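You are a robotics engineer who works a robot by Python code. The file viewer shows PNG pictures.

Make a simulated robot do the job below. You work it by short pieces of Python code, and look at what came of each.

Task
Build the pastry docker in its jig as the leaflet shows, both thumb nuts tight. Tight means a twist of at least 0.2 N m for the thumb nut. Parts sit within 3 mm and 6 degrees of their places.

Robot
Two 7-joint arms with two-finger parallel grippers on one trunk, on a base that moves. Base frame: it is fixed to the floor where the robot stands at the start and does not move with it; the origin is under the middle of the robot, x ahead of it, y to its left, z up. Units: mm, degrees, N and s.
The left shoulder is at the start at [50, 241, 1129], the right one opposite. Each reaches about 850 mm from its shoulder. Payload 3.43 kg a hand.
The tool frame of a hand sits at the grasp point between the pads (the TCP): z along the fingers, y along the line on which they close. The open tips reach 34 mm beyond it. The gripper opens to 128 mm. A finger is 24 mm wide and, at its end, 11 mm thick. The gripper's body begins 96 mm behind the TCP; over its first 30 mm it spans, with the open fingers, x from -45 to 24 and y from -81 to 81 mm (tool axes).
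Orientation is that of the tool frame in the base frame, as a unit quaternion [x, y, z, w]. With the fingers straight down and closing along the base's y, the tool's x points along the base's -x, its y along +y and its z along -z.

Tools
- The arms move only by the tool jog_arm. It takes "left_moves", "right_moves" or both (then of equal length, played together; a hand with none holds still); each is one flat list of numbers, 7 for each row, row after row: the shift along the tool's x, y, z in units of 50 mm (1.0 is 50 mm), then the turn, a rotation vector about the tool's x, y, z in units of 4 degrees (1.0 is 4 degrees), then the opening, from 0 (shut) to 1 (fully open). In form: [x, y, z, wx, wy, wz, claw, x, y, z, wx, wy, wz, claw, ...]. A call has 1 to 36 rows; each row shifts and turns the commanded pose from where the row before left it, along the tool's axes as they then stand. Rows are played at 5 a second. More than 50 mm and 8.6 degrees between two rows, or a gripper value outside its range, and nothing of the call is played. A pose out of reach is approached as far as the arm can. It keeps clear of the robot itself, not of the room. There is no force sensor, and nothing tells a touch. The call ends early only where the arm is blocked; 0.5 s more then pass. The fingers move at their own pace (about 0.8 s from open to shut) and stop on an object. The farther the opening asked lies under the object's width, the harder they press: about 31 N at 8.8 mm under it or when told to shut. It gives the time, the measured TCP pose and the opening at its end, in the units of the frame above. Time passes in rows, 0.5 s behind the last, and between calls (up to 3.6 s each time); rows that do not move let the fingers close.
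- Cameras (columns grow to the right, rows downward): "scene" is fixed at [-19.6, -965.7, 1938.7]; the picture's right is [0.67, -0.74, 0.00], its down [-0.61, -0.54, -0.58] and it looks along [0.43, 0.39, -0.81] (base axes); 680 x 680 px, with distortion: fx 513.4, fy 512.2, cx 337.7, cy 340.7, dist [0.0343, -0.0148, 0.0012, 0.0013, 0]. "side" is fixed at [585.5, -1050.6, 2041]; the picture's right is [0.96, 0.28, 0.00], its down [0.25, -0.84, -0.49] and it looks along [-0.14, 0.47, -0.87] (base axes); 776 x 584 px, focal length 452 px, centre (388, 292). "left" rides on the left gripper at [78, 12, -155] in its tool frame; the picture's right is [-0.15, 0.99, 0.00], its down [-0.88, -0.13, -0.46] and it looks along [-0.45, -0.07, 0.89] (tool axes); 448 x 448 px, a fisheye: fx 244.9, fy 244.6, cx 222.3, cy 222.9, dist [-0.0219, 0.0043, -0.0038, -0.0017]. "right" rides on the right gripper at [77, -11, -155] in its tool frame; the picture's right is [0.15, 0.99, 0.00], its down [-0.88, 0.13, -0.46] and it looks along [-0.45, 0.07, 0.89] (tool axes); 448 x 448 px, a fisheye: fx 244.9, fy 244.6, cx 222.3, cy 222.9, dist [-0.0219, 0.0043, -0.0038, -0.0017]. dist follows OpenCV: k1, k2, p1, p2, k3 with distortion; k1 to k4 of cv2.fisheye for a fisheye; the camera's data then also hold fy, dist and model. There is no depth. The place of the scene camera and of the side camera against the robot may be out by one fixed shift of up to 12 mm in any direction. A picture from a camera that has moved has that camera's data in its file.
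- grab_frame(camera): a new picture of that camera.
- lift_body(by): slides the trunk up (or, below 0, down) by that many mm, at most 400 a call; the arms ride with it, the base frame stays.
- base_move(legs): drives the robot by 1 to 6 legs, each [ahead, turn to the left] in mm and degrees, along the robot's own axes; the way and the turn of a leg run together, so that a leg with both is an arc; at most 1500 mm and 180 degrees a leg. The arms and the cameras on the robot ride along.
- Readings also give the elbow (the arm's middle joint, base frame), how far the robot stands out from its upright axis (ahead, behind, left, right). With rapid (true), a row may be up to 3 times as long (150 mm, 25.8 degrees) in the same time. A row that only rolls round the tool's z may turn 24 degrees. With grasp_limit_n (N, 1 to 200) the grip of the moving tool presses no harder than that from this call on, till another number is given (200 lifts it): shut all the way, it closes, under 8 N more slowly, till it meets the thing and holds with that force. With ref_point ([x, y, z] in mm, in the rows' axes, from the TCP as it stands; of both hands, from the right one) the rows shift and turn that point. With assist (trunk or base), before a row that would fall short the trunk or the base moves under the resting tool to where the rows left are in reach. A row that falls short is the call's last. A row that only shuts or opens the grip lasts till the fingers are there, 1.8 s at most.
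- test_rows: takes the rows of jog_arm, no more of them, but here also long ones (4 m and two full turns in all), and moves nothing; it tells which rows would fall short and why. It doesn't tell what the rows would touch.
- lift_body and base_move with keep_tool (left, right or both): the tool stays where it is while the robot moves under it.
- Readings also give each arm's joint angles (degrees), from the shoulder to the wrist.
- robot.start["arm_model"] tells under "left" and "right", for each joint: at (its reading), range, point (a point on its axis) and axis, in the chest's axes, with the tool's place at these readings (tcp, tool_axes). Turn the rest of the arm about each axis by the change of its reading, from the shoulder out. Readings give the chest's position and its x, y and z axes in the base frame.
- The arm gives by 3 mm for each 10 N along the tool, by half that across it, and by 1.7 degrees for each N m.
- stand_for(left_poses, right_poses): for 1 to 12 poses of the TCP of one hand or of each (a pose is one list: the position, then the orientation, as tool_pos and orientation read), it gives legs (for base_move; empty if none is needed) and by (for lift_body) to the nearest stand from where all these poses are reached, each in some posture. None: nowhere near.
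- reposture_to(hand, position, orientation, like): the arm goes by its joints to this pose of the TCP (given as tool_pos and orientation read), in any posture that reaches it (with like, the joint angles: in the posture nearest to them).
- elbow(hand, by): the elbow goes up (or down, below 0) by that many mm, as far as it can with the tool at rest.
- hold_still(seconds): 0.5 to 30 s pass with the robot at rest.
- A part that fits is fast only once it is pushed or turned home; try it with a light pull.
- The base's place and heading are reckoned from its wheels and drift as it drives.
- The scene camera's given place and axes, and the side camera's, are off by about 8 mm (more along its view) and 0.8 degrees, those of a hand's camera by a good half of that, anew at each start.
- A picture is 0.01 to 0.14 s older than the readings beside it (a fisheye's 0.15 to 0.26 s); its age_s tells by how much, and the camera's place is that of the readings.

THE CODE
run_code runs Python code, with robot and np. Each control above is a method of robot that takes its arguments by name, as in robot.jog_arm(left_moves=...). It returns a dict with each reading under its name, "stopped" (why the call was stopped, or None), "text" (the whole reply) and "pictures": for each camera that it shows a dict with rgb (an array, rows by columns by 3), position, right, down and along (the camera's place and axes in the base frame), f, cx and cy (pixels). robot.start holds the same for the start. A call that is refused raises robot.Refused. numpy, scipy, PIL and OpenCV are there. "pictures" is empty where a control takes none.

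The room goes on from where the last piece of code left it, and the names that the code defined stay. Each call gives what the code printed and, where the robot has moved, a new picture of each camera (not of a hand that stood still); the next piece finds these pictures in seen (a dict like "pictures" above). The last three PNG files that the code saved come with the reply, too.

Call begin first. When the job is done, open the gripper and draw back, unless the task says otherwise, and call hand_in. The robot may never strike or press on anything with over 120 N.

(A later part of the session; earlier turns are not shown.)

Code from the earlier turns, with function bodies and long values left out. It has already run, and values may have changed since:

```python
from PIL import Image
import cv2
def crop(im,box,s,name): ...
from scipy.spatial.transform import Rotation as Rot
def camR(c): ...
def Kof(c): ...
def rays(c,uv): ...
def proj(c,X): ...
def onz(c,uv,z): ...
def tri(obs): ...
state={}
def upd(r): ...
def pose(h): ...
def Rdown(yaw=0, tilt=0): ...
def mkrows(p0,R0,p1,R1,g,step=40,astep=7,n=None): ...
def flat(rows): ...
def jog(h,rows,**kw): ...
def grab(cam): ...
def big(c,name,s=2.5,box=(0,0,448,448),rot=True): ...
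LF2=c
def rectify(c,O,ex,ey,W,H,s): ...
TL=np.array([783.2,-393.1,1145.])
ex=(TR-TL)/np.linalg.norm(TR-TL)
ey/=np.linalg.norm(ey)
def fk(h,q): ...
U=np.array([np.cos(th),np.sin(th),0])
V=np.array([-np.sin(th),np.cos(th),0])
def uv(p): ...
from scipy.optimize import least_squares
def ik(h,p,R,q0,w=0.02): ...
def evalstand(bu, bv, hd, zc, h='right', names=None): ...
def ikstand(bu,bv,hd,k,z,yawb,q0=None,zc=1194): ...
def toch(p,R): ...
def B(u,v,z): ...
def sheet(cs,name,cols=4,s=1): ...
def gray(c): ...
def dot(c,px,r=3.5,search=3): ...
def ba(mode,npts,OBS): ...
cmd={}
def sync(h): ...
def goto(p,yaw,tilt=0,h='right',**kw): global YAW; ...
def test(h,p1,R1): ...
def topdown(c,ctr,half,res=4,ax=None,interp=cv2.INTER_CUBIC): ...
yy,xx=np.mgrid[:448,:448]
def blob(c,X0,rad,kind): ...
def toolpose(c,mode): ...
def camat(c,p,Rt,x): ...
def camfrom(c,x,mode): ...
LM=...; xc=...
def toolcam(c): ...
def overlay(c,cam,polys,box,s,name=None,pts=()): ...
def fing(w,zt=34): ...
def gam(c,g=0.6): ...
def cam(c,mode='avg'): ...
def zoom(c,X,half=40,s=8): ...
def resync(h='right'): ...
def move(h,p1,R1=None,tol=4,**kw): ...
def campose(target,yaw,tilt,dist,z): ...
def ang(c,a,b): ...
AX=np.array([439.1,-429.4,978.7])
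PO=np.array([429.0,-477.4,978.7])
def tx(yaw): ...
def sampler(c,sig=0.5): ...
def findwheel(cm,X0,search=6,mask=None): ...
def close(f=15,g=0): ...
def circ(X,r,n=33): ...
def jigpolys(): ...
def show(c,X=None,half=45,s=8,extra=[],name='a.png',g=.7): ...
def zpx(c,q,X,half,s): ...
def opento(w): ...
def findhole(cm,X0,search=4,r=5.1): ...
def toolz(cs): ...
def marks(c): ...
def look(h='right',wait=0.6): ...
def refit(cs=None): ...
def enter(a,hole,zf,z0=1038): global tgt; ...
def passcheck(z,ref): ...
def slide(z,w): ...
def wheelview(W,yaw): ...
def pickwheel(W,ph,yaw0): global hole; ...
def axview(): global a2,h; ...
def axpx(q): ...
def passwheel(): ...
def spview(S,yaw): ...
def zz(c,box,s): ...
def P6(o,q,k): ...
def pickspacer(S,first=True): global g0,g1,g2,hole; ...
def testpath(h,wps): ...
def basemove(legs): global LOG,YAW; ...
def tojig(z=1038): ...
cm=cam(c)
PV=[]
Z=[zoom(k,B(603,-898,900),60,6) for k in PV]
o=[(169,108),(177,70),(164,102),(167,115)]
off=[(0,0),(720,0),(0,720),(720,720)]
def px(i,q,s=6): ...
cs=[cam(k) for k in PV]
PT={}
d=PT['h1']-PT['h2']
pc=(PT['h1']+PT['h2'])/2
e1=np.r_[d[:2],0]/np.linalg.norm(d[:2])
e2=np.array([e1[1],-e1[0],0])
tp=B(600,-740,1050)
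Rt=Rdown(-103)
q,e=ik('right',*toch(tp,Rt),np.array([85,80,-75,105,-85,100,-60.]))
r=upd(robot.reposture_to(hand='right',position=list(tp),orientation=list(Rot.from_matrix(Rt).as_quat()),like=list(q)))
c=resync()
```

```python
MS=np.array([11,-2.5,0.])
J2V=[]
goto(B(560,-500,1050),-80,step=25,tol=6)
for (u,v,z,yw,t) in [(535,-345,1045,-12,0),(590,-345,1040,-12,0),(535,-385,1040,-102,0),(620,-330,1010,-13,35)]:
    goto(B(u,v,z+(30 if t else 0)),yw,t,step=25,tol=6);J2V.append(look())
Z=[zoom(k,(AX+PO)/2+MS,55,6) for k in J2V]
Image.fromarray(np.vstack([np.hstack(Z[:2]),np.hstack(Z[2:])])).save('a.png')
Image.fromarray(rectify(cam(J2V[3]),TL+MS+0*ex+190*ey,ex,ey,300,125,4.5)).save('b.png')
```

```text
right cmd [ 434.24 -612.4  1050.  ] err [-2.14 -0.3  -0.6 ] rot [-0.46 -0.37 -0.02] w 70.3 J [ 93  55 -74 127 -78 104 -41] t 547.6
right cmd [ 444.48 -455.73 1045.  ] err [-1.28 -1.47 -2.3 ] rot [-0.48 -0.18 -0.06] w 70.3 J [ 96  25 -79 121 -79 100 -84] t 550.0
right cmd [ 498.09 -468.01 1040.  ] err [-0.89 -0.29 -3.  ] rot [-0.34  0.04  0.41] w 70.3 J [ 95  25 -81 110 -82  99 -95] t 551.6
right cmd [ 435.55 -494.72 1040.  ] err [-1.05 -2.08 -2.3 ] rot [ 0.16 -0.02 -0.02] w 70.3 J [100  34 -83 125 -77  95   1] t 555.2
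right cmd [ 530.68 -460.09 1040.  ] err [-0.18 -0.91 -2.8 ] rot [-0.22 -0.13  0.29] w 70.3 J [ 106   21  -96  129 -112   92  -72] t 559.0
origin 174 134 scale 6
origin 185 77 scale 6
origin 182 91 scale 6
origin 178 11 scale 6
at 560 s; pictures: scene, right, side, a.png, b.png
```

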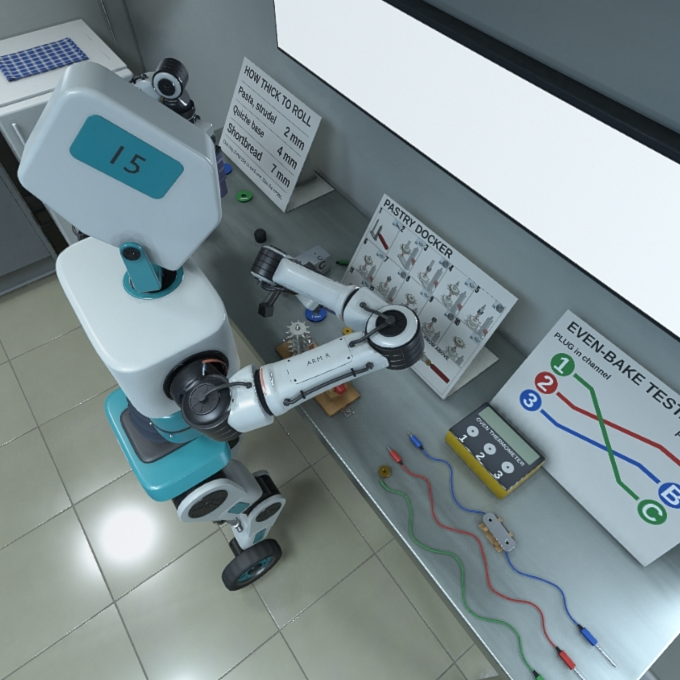

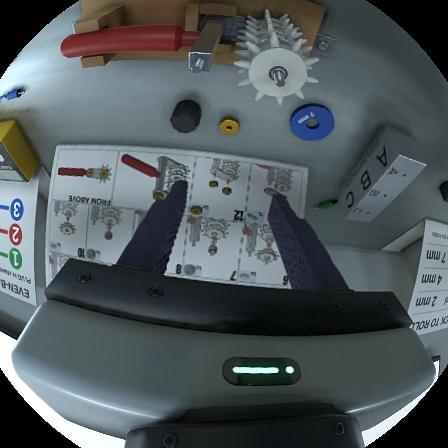

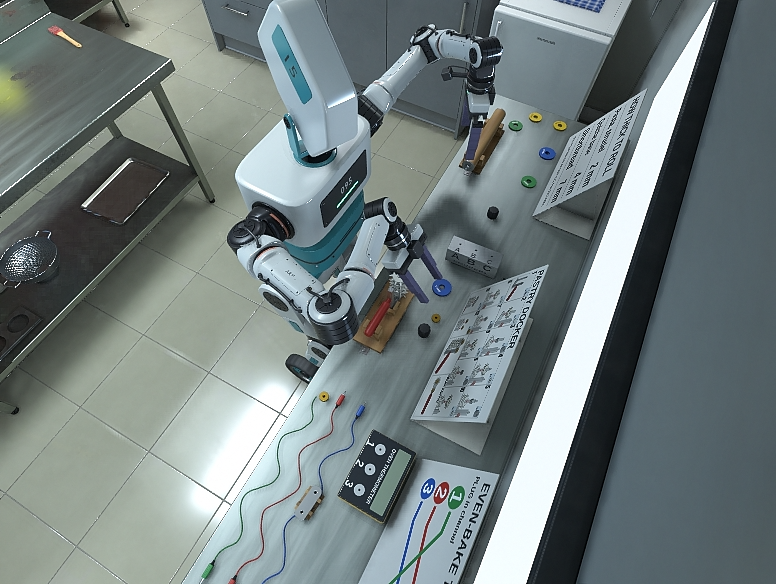

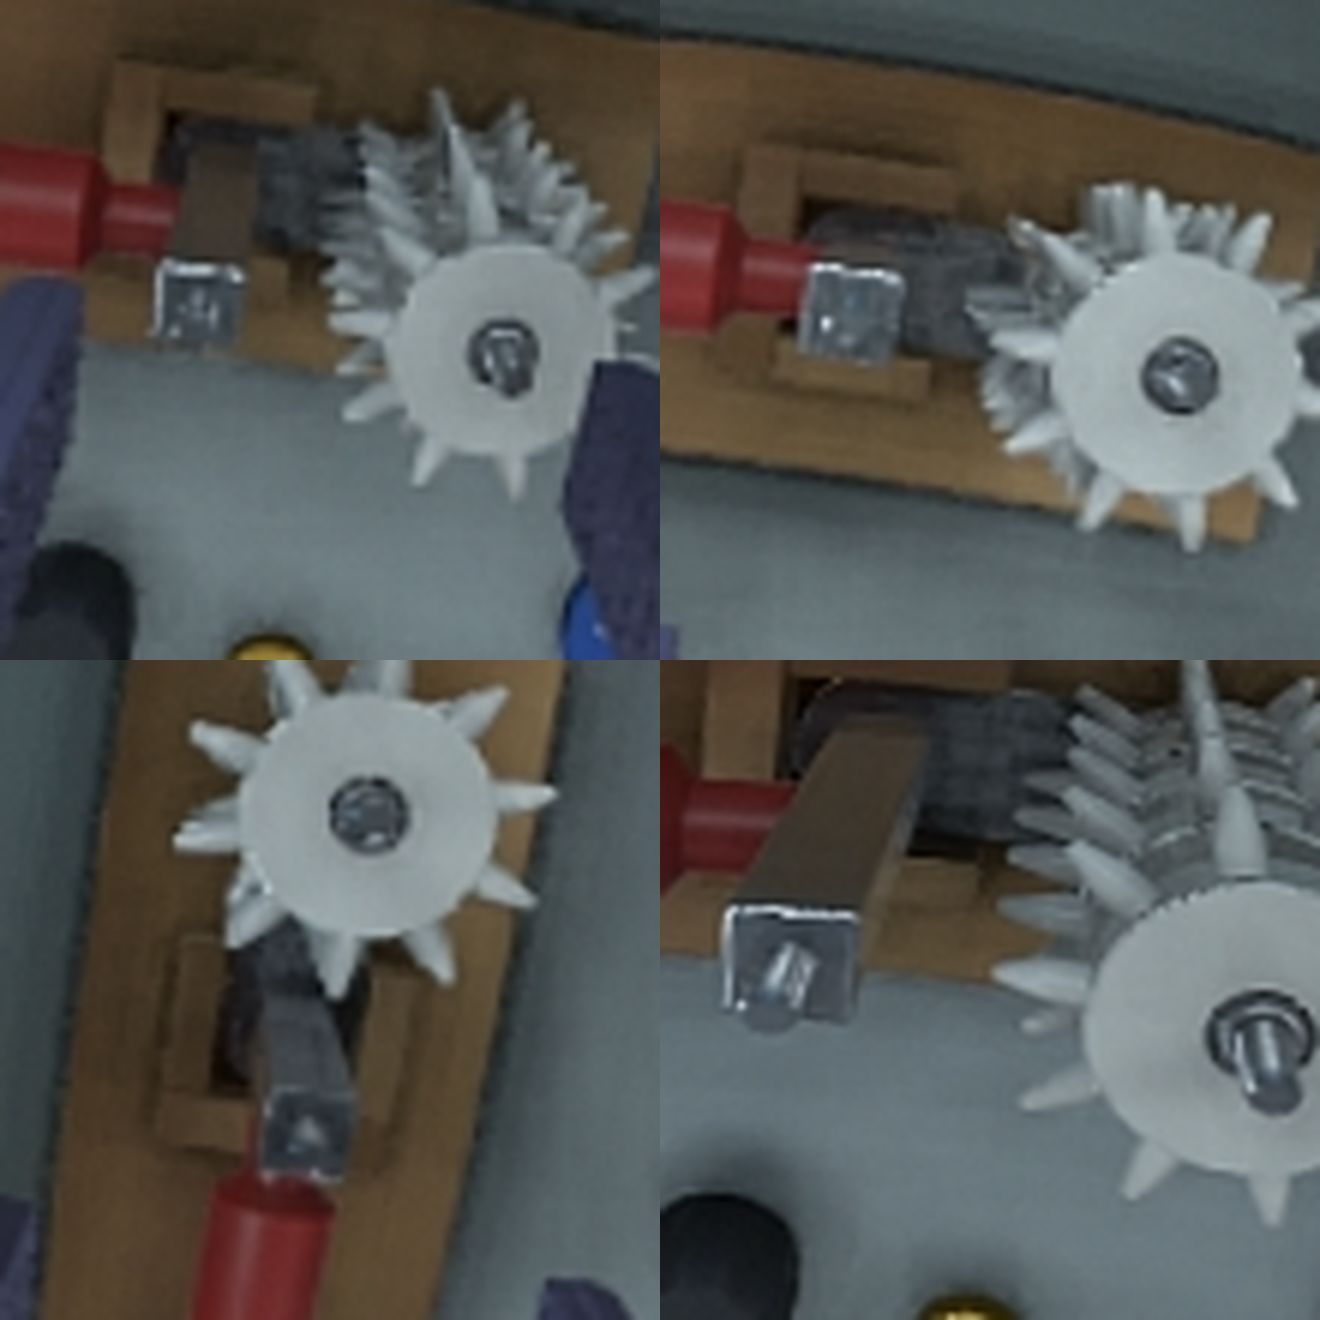

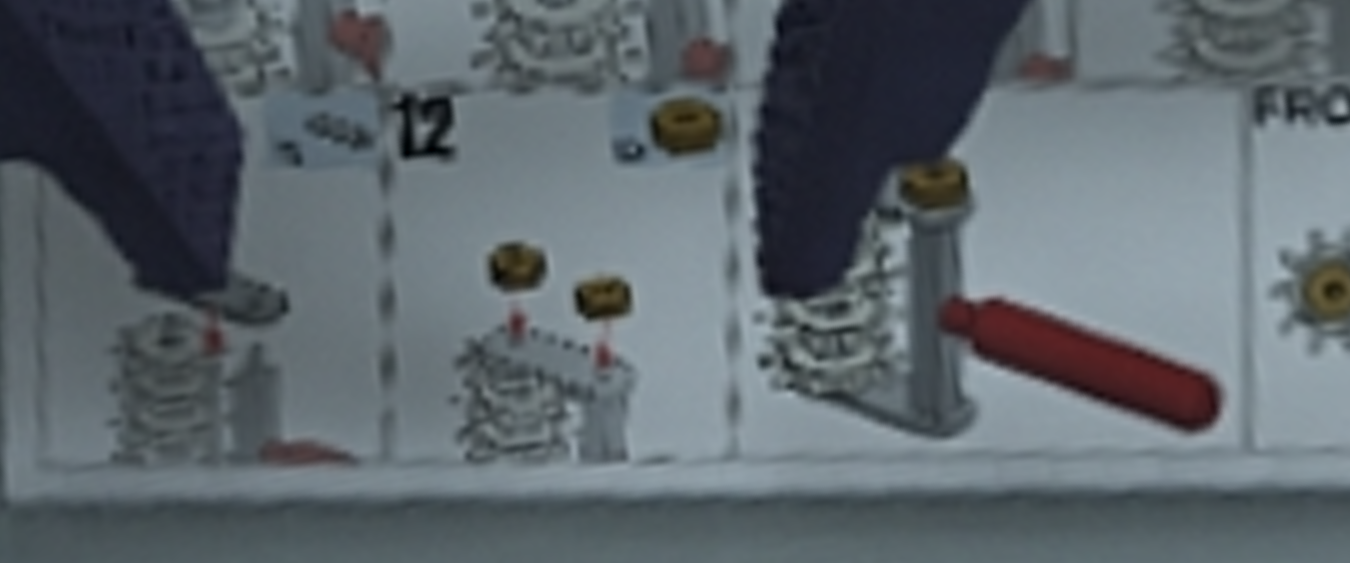

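```python
o=[(174,134),(185,77),(182,91),(178,11)];off=[(0,0),(660,0),(0,660),(660,660)]
cs=[cam(k) for k in J2V]
for k,q in dict(ax=[(504,353),(1181,375),(369,815),(1261,1035)],po=[(199,302),(851,312),(307,1135),(791,963)]).items():
    X,e=tri([(cs[i],px(i,q[i])) for i in range(4)]);PT[k]=X;print(k,X,uv(X),e)
d=PT['ax']-PT['po'];print(np.linalg.norm(d[:2]),np.degrees(np.arctan2(d[1],d[0])))
obs=[]
for cm in cs[:3]:
    X,ph,s=findwheel(cm,np.r_[PT['ax'][:2],976.5],3);obs.append((cm,proj(cm,X)[0]))
print('wheel',tri(obs))
goto(B(580,-480,1060),-60,step=25,tol=7)
goto(B(600,-740,1040),-130,step=30,g=92/128,tol=6);look()
goto(pc+[0,0,110],-197.8,step=25,tol=6);look()
T=refit()
goto(pc+[0,0,65],-197.8,step=12);c=look()
def plateholes(cm,a,b,search=3): return findhole(cm,a,search,r=3.2)[0],findhole(cm,b,search,r=3.2)[0]
A_,B_=plateholes(cam(c,'cmd'),np.r_[PT['h1'][:2],887.3],np.r_[PT['h2'][:2],887.3]);d=A_-B_;print(A_,B_,np.linalg.norm(d),np.degrees(np.arctan2(d[1],d[0])))
overlay(gam(c,.8),cam(c,'cmd'),[(circ(A_,3.3),'red'),(circ(B_,3.3),'red')],(160,140,300,240),8,'a.png')
```

```text
ax [ 451.39 -428.7   977.19] [ 535.7  -317.11  977.19] [0.51 0.92 0.96 0.43]
po [ 440.23 -476.94  977.93] [ 535.6  -366.62  977.93] [1.06 0.94 1.04 0.7 ]
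49.518885964063635 76.98229558003625
wheel (array([ 451.37, -428.87,  977.14]), array([0.76, 1.12, 0.7 ]))
right cmd [ 458.2  -597.37 1060.  ] err [ 1.7  -0.63 -1.1 ] rot [0.   0.   0.25] w 70.3 J [104  51 -86 121 -75  98 -62] t 561.8
right cmd [ 419.65 -855.27 1040.  ] err [ 0.15 -0.73 -0.1 ] rot [-0.01 -0.26 -0.05] w 91.8 J [101  82 -88 104 -86 102 -42] t 564.6
right cmd [  398.85 -1027.95   997.21] err [ 0.85 -1.15 -3.01] rot [ 0.1  -0.13  0.31] w 91.8 J [ 94  80 -89  68 -91  95  -8] t 567.7
refit [-0.56 -0.84 -1.55 -0.14 -0.13  0.12] rms 1.1758840101585208
right cmd [  398.85 -1027.95   952.21] err [-0.05 -0.35 -1.11] rot [ 0.    0.   -0.03] w 91.8 J [ 89  80 -90  68 -90  89  -8] t 569.4
[  406.25 -1002.88   887.3 ] [  390.82 -1050.1    887.3 ] 49.6800563888216 71.90149770382206
at 570 s; pictures: scene, right, side, a.png
```

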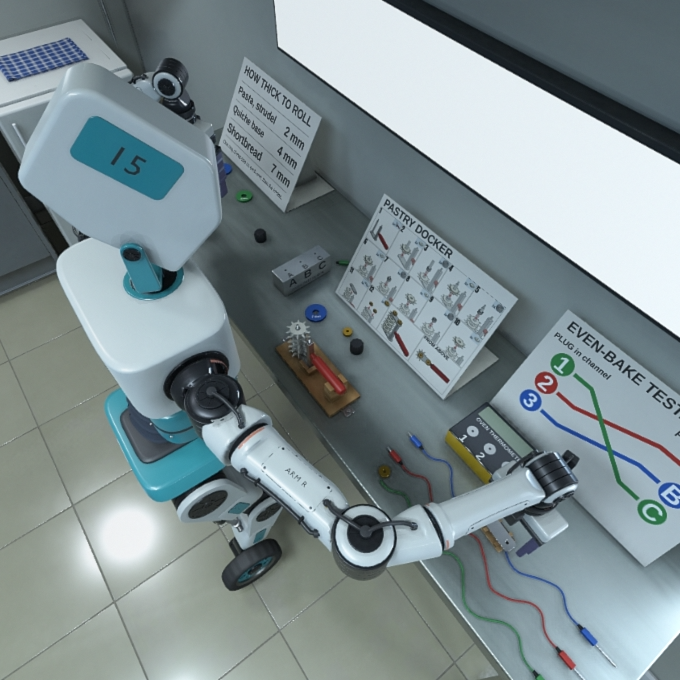

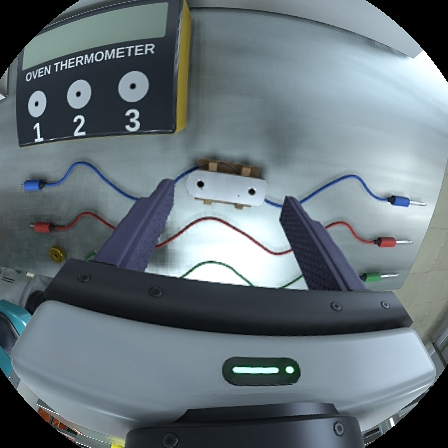

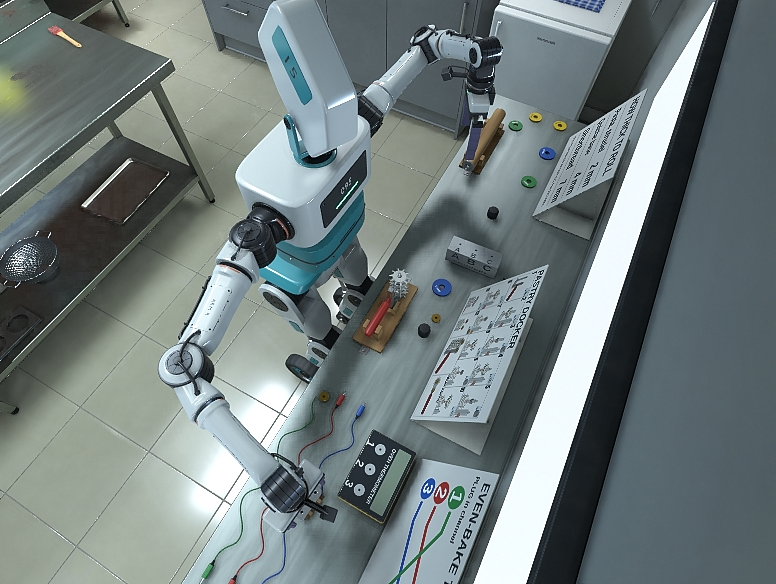

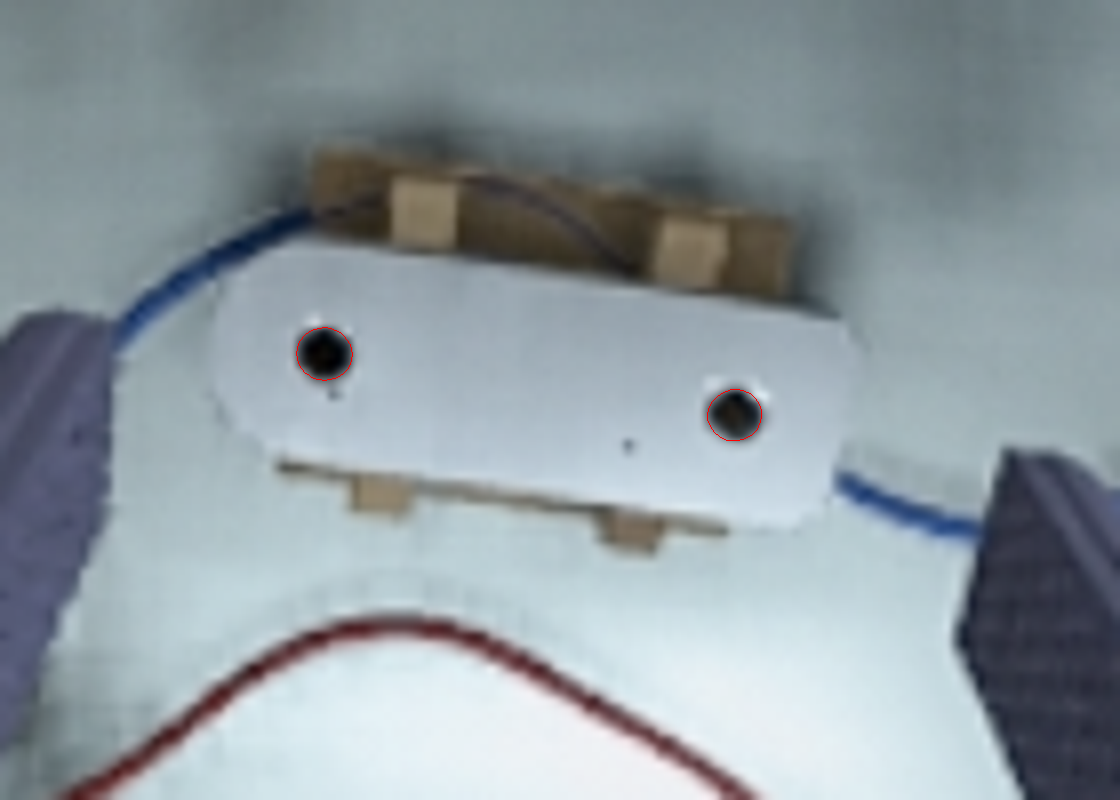

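```python
pm=(A_+B_)/2;yw=71.95-270
goto(np.r_[pm[:2],930],yw,step=8);c=look()
A_,B_=plateholes(cam(c,'cmd'),A_,B_,2);pm=(A_+B_)/2;d=A_-B_;print(pm,np.linalg.norm(d),np.degrees(np.arctan2(d[1],d[0])))
move('right',np.r_[pm[:2],920],step=5,quiet=True);c2=look()
dz=np.mean([toolpose(k,'avg')[0][2]-k['cp'][2] for k in(c,c2)]);print('dz',dz)
move('right',np.r_[pm[:2],914.5-dz*.7],step=2.5);g0=look()
close(15);g1=look()
zt=(toolpose(g0,'avg')[0][2]+2*(g0['cp'][2]+dz))/3-886.8;print(zt)
move('right',np.r_[pm[:2],925],step=2.5);move('right',np.r_[pm[:2],945],step=6);g2=look()
for k in (g0,g1,g2):
    hh=plateholes(toolcam(k),np.array([0,-25,zt]),np.array([0,25,zt]));print(hh,k['w'])
I=np.vstack([np.array(overlay(gam(k,.8),toolcam(k),[],(155,170,305,235),7)) for k in (g0,g1,g2)]);Image.fromarray(I).save('a.png')
```

```text
right cmd [  398.53 -1026.49   930.  ] err [ 0.17  0.19 -0.2 ] rot [0.   0.   0.33] w 91.8 J [ 86  80 -91  68 -89  85  -8] t 571.0
[  397.74 -1026.9    887.3 ] 49.701610769672286 71.55785860851338
dz 0.4271835191377704
right cmd [  397.74 -1026.9    914.2 ] err [ 0.06 -0.3  -0.9 ] rot [0.   0.   0.33] w 91.8 J [ 84  80 -92  68 -88  83  -8] t 574.0
width 73.4
27.498179390069595
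right cmd [  397.74 -1026.9    925.  ] err [-0.34 -0.3  -0.1 ] rot [-0.02 -0.11  0.33] w 73.4 J [ 85  80 -91  68 -89  84  -8] t 578.4
right cmd [  397.74 -1026.9    945.  ] err [0.16 0.8  0.2 ] rot [-0.02 -0.11  0.33] w 73.4 J [ 87  81 -89  69 -90  88  -8] t 579.5
(array([ -0.37, -24.56,  27.5 ]), array([-0.47, 25.24, 27.5 ])) 91.8
(array([ -0.23, -24.44,  27.5 ]), array([-0.4 , 25.28, 27.5 ])) 73.4
(array([ -0.46, -24.44,  27.5 ]), array([-1.18, 25.82, 27.5 ])) 73.4
at 580 s; pictures: scene, right, side, a.png
```

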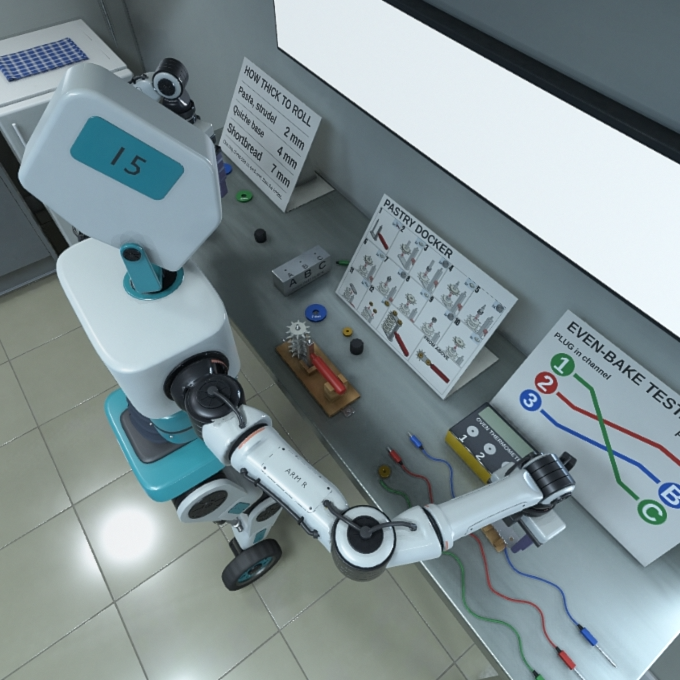

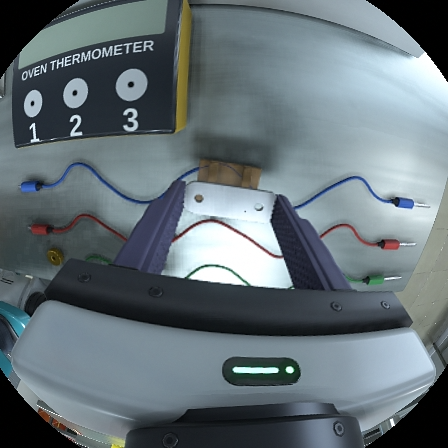

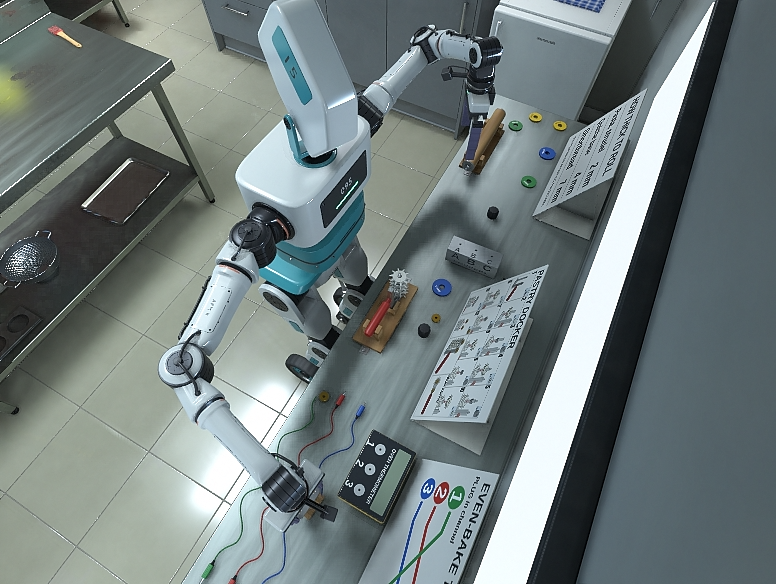

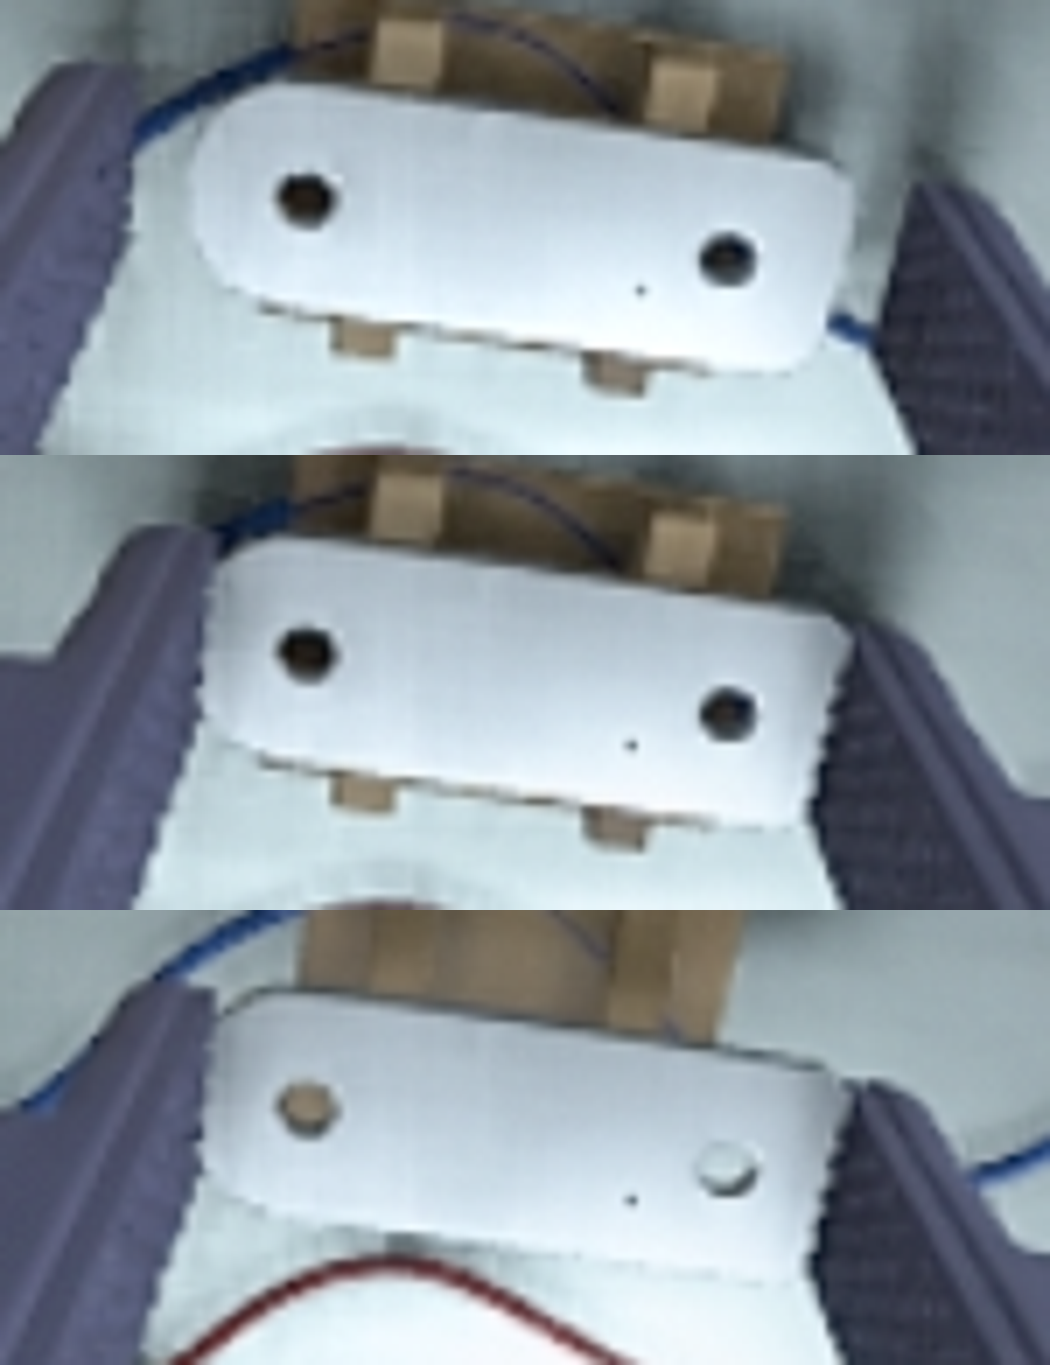

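```python
HP=np.array([-0.28,-24.45,27.5]);HA=np.array([-0.42,25.27,27.5])
AX=np.r_[PT['ax'][:2],978.2];PO=np.r_[PT['po'][:2],978.2];MID=(AX+PO)/2
move('right',np.r_[pm[:2],1000],step=15,quiet=True,tol=6)
goto(B(600,-740,1045),-120,step=25,tol=6)
goto(B(570,-500,1050),-50,step=25,tol=6)
PY=-12.7
goto(np.r_[MID[:2],1050]-tx(PY)*28,PY,step=20,tol=6)
move('right',np.r_[MID[:2],1031]-tx(PY)*28,step=5);h=look()
def sight(h,name='a.png',s=10):
    cm=cam(h,'cmd');p=proj(cm,MID)[0].round().astype(int);box=(p[0]-60,p[1]-28,p[0]+60,p[1]+28);print(box)
    A=overlay(gam(h,.6),cm,[],box,s);Bq=overlay(gam(h,.6),cm,jigpolys(),box,s)
    Image.fromarray(np.vstack([np.array(A),np.array(Bq)])).save(name);return box
box=sight(h)
```

```text
right cmd [ 419.65 -855.27 1045.  ] err [0.25 0.47 0.5 ] rot [0. 0. 0.] w 73.4 J [ 93  81 -78 103 -86 105 -51] t 584.3
right cmd [ 443.99 -614.63 1050.  ] err [-0.99 -0.37  1.  ] rot [ 0.16 -0.2   0.1 ] w 73.4 J [ 99  55 -81 124 -76 100 -73] t 586.7
right cmd [ 473.13 -458.98 1050.  ] err [ 0.47 -1.62  0.7 ] rot [0.14 0.22 0.3 ] w 73.4 J [ 99  25 -81 114 -77  98 -90] t 588.8
right cmd [ 473.13 -458.98 1031.  ] err [-0.53 -0.02 -0.9 ] rot [ 0.33 -0.15  0.07] w 73.4 J [ 97  25 -83 115 -80  96 -90] t 590.1
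(np.int64(173), np.int64(134), np.int64(293), np.int64(190))
at 591 s; pictures: scene, right, side, a.png
```

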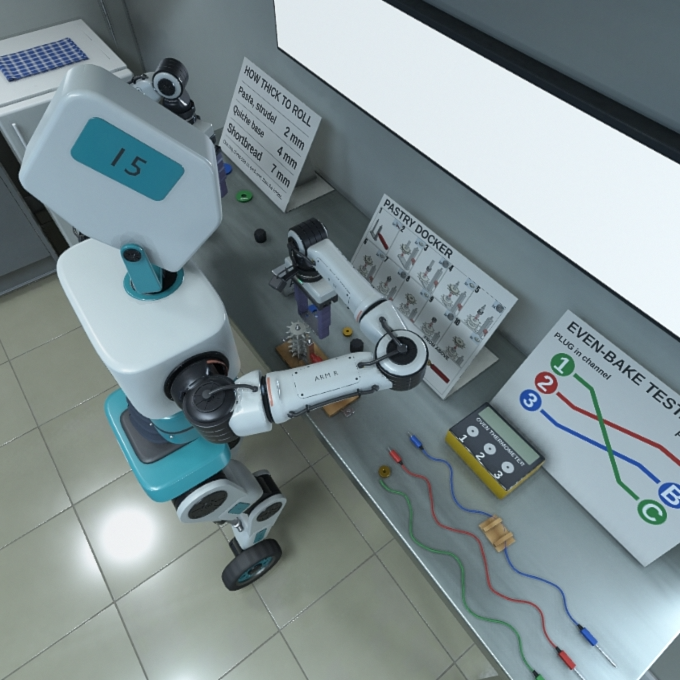

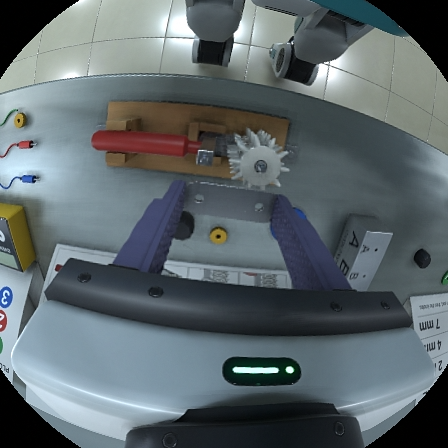

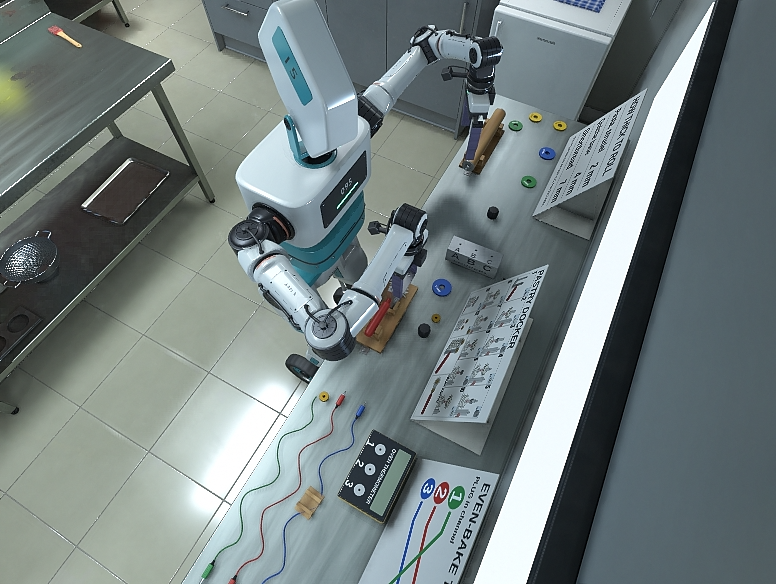

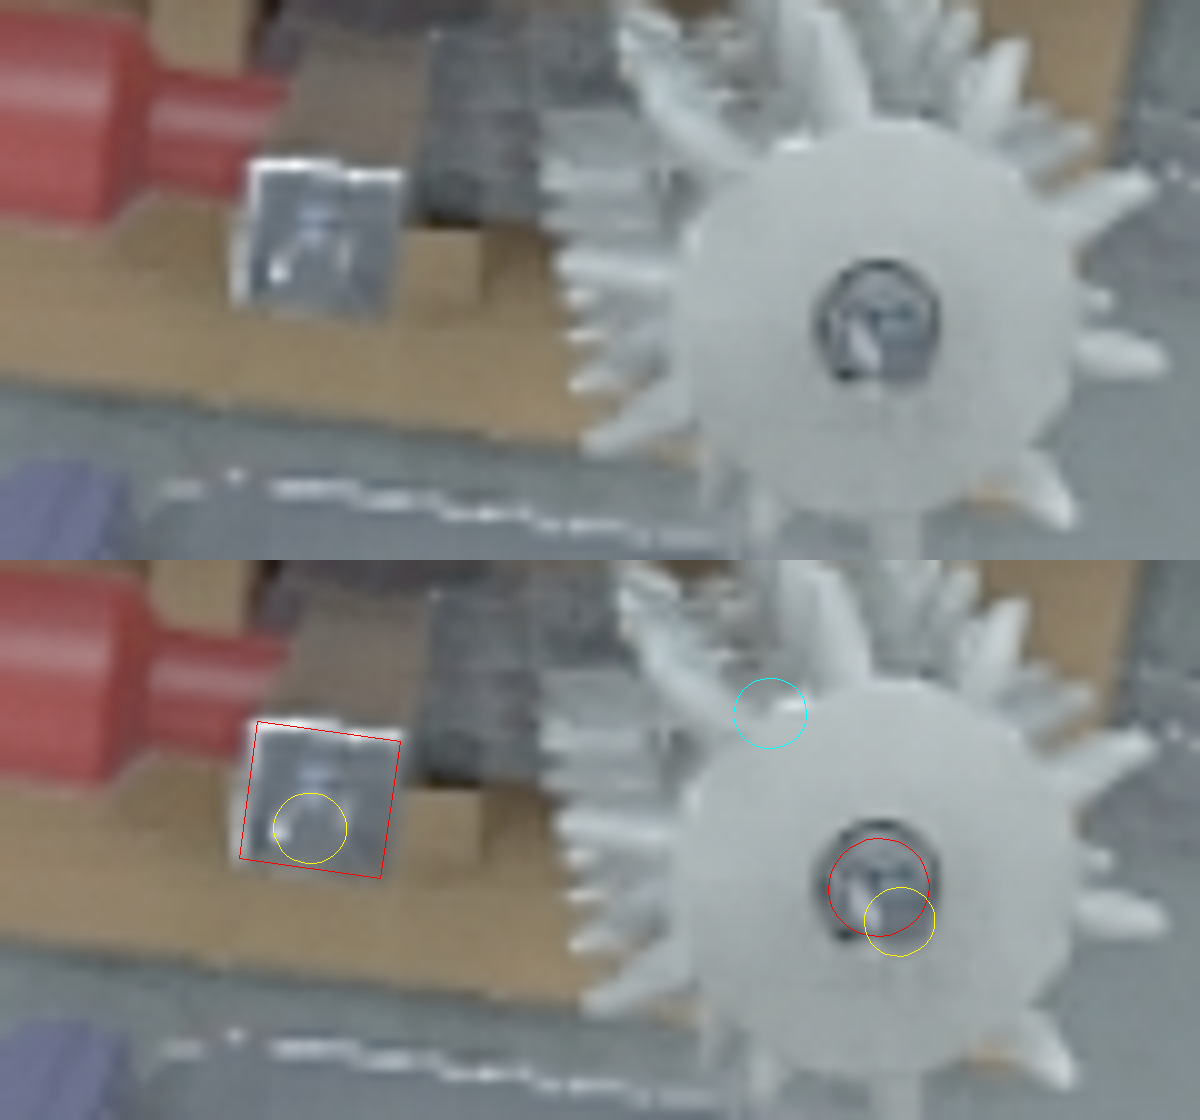

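```python
def bpx(box,q,s=10): return (box[0]+(q[0]+.5)/s-.5,box[1]+(q[1]+.5)/s-.5)
cm=cam(h,'cmd');pa=onz(cm,bpx(box,(880,326)),978.2);pp=onz(cm,bpx(box,(318.5,239)),978.2);d=pa-pp
print(pa-AX,pp-PO,np.linalg.norm(d),np.degrees(np.arctan2(d[1],d[0])))
def align(pa,pp):
    d=pa-pp;R=Rdown(PY);e=R@(HA-HP);yw=PY+np.degrees(np.arctan2(d[1],d[0])-np.arctan2(e[1],e[0]))
    return (pa+pp)/2-Rdown(yw)@((HA+HP)/2),yw
tgt,yw=align(pa,pp);print(tgt,yw)
goto(np.r_[tgt[:2],1031],yw,step=7)
move('right',np.r_[tgt[:2],1025],step=2);h1=look()
def pshow(cs,name='a.png'):
    I=np.vstack([np.array(overlay(gam(k,.6),toolcam(k),[],(165,165,295,235),9)) for k in cs]);Image.fromarray(I).save(name)
w0=findwheel(cam(h,'cmd'),np.r_[AX[:2],976.8],2)[0];print(w0-pa)
pshow([h1])
overlay(gam(h1,.6),cam(h1,'cmd'),[(circ(w0,18.4),'red'),(circ(pa+[0,0,11.8],3),'yellow'),(circ(pp+[0,0,11.8],3),'yellow')],(165,165,295,235),9,'b.png')
```

```text
[-0.11  0.15  0.  ] [ 0.05 -0.08  0.  ] 49.70571293623772 77.21568714127824
[ 445.35 -453.11 1005.7 ] -12.622981645275498
right cmd [ 445.35 -453.11 1031.  ] err [-0.65  0.61  0.1 ] rot [ 0.32 -0.27 -0.01] w 73.4 J [ 97  25 -82 121 -79  96 -84] t 592.0
right cmd [ 445.35 -453.11 1025.  ] err [-0.25  0.91  0.4 ] rot [ 0.33 -0.15 -0.01] w 73.4 J [ 96  25 -83 121 -80  96 -84] t 593.0
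[-0.22 -0.01 -1.4 ]
at 594 s; pictures: scene, right, side, a.png, b.png
```

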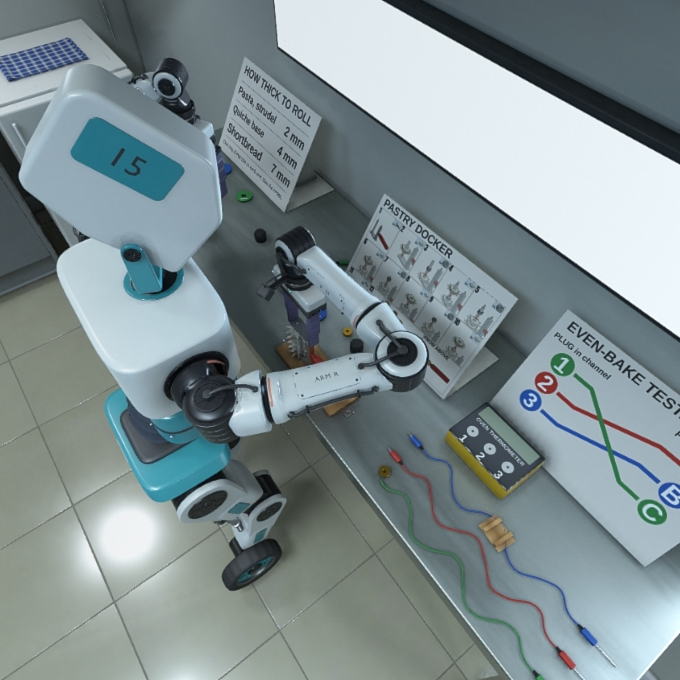

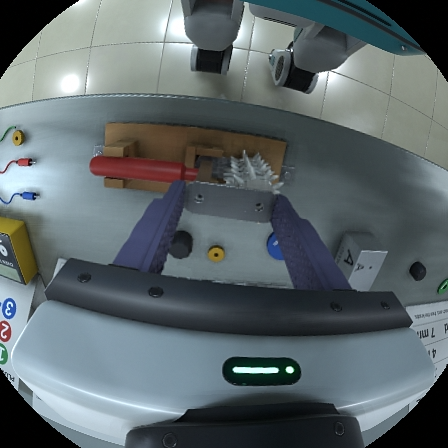

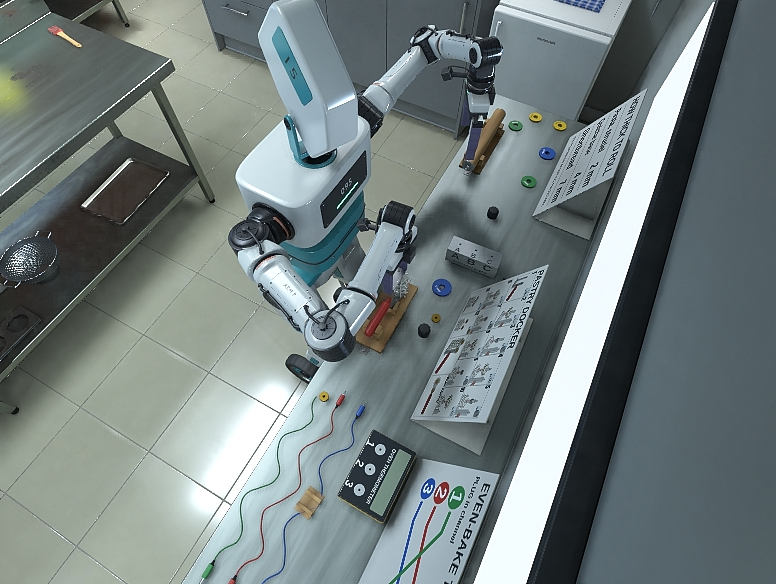

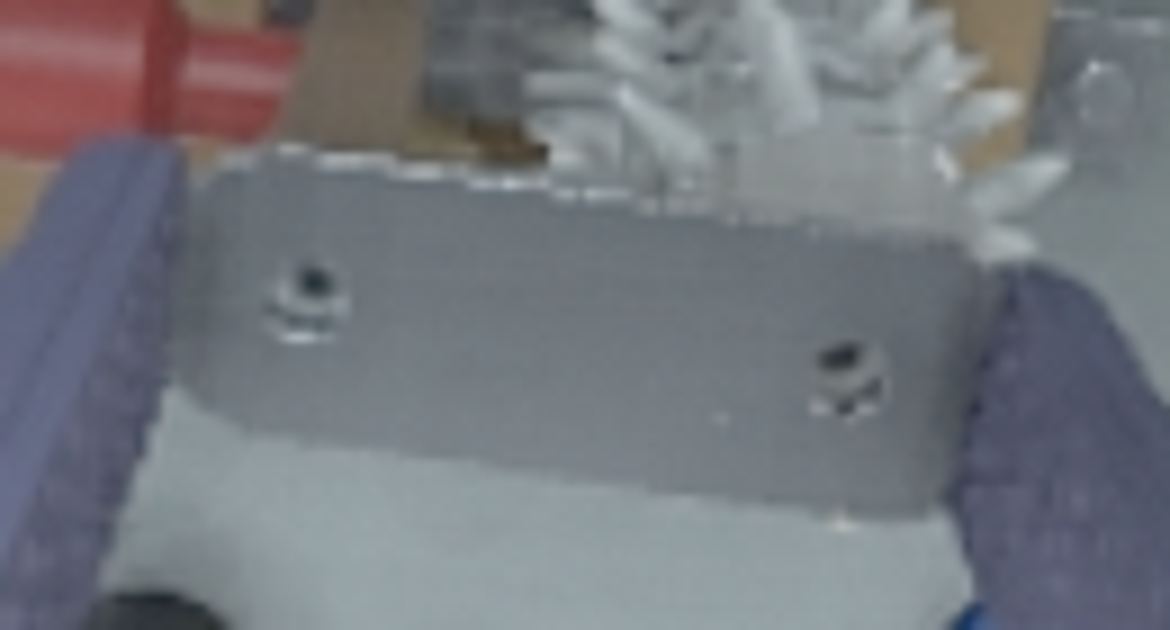

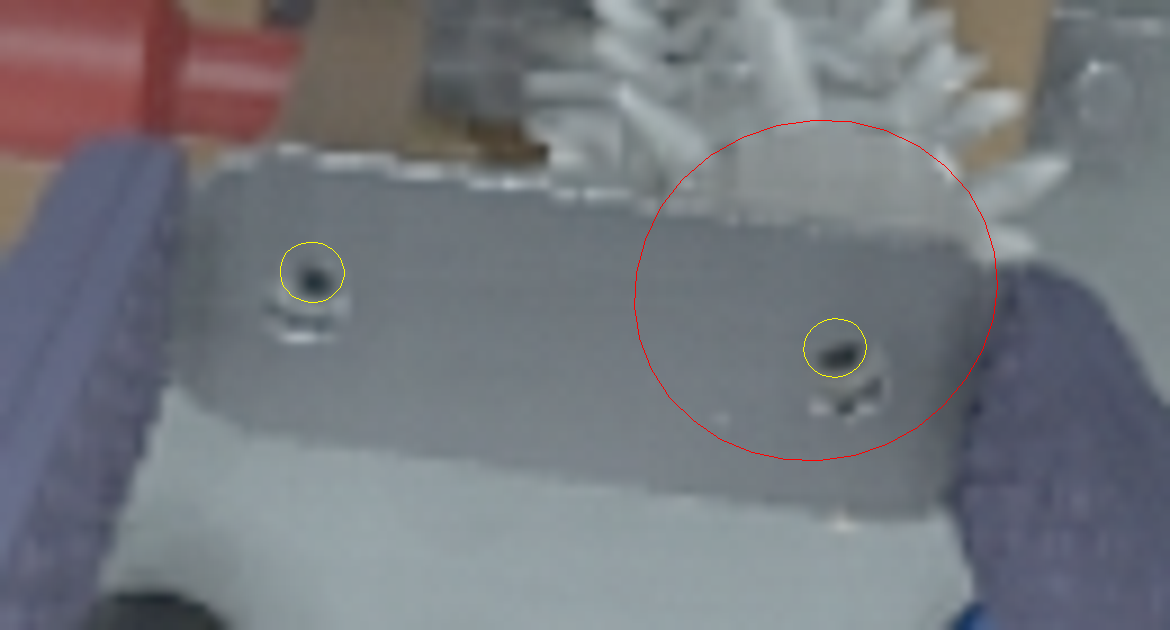

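```python
LN=np.cross(ex,ey);LN/=np.linalg.norm(LN)
def scenept(cm,px_):
    d=rays(cm,px_);o=cm['position']
    t=(876-o[2])/np.minimum(d[:,2],-1e-3);X=o+d*t[:,None]
    tl=((TL+MS-o)@LN)/(d@LN);Xl=o+d*tl[:,None];a=(Xl-TL-MS)@ex;b=(Xl-TL-MS)@ey
    onl=(tl>0)&(a>10)&(a<400)&(b>20)&(b<310)&(tl<t)
    X[onl]=Xl[onl]
    u=X@U;v=X@V;ok=onl|((u>445)&(u<715)&(d[:,2]<-.3))
    ok&=~((~onl)&(abs(u-535)<75)&(v>-540)&(v<-240))&~((~onl)&(v>-200)&(v<-20)&(u>560))
    return X,ok
def fingermask(w):
    M=np.zeros((448,448),np.uint8);tc=toolcam(h)
    P_=np.array([(x,y*(w/2+t),z) for x in(-18,18) for y in(-1,1) for z,t in((38,14),(-96,32))])
    cv2.fillConvexPoly(M,cv2.convexHull(proj(tc,P_).astype(np.int32)),1)
    cv2.fillPoly(M,[np.array([(0,250),(75,250),(230,275),(395,282),(448,300),(448,448),(0,448)])],1)
    M[np.hypot(xx-222,yy-223)>240]=1;return cv2.dilate(M,np.ones((9,9),np.uint8))
def relmove(a,b):
    # real pose of b against its commanded pose, taking a's commanded pose as true
    ca=cam(a,'cmd');ga=cv2.cvtColor(a['rgb'],cv2.COLOR_RGB2GRAY);gb=cv2.cvtColor(b['rgb'],cv2.COLOR_RGB2GRAY)
    gb=np.clip(gb*(ga[:250].mean()/gb[:250].mean()),0,255).astype(np.uint8)
    p=cv2.goodFeaturesToTrack(ga,300,0.03,5,mask=1-fingermask(max(a['w'],b['w']))).reshape(-1,2)
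    X,ok=scenept(ca,p);p=p[ok];X=X[ok];g=proj(cam(b,'cmd'),X).astype(np.float32)
    q,st,er=cv2.calcOpticalFlowPyrLK(ga,gb,p.astype(np.float32),g.copy(),winSize=(11,11),maxLevel=1,flags=cv2.OPTFLOW_USE_INITIAL_FLOW)
    k=st.ravel()>0;X=X[k];q=q[k]
    f=lambda x:np.r_[(proj(camat(b,b['cp']+x[:3],Rot.from_rotvec(x[3:],degrees=True).as_matrix()@b['cR'],xc),X)-q).ravel()/.15,x[3:5]/.15]
    s=least_squares(f,np.zeros(6),loss='cauchy');return s.x,len(X),np.median(abs(s.fun))*.15
cs_=[h1]
for z in (1022.5,1020,1017.5):
    move('right',np.r_[tgt[:2],z],step=1.3,quiet=True,tol=7);k=look();cs_.append(k);x=relmove(h1,k);print(z,x,toolpose(k,'avg')[0]-k['cp'])
    if x[0][2]>1.5: break
pshow(cs_[-2:])
```

```text
1022.5 (array([-0.63, -1.49,  0.31,  0.12, -0.04,  0.12]), 28, np.float64(0.08729202245609714)) [-0.76  0.59  1.56]
1020 (array([-0.87, -1.84, -0.54,  0.13, -0.08,  0.15]), 28, np.float64(0.0809286338926957)) [-0.54  0.23 -0.06]
1017.5 (array([-1.48, -2.33, -0.61,  0.04, -0.18,  0.22]), 28, np.float64(0.09727640454842401)) [-0.53 -0.94  1.12]
at 598 s; pictures: scene, right, side, a.png
```

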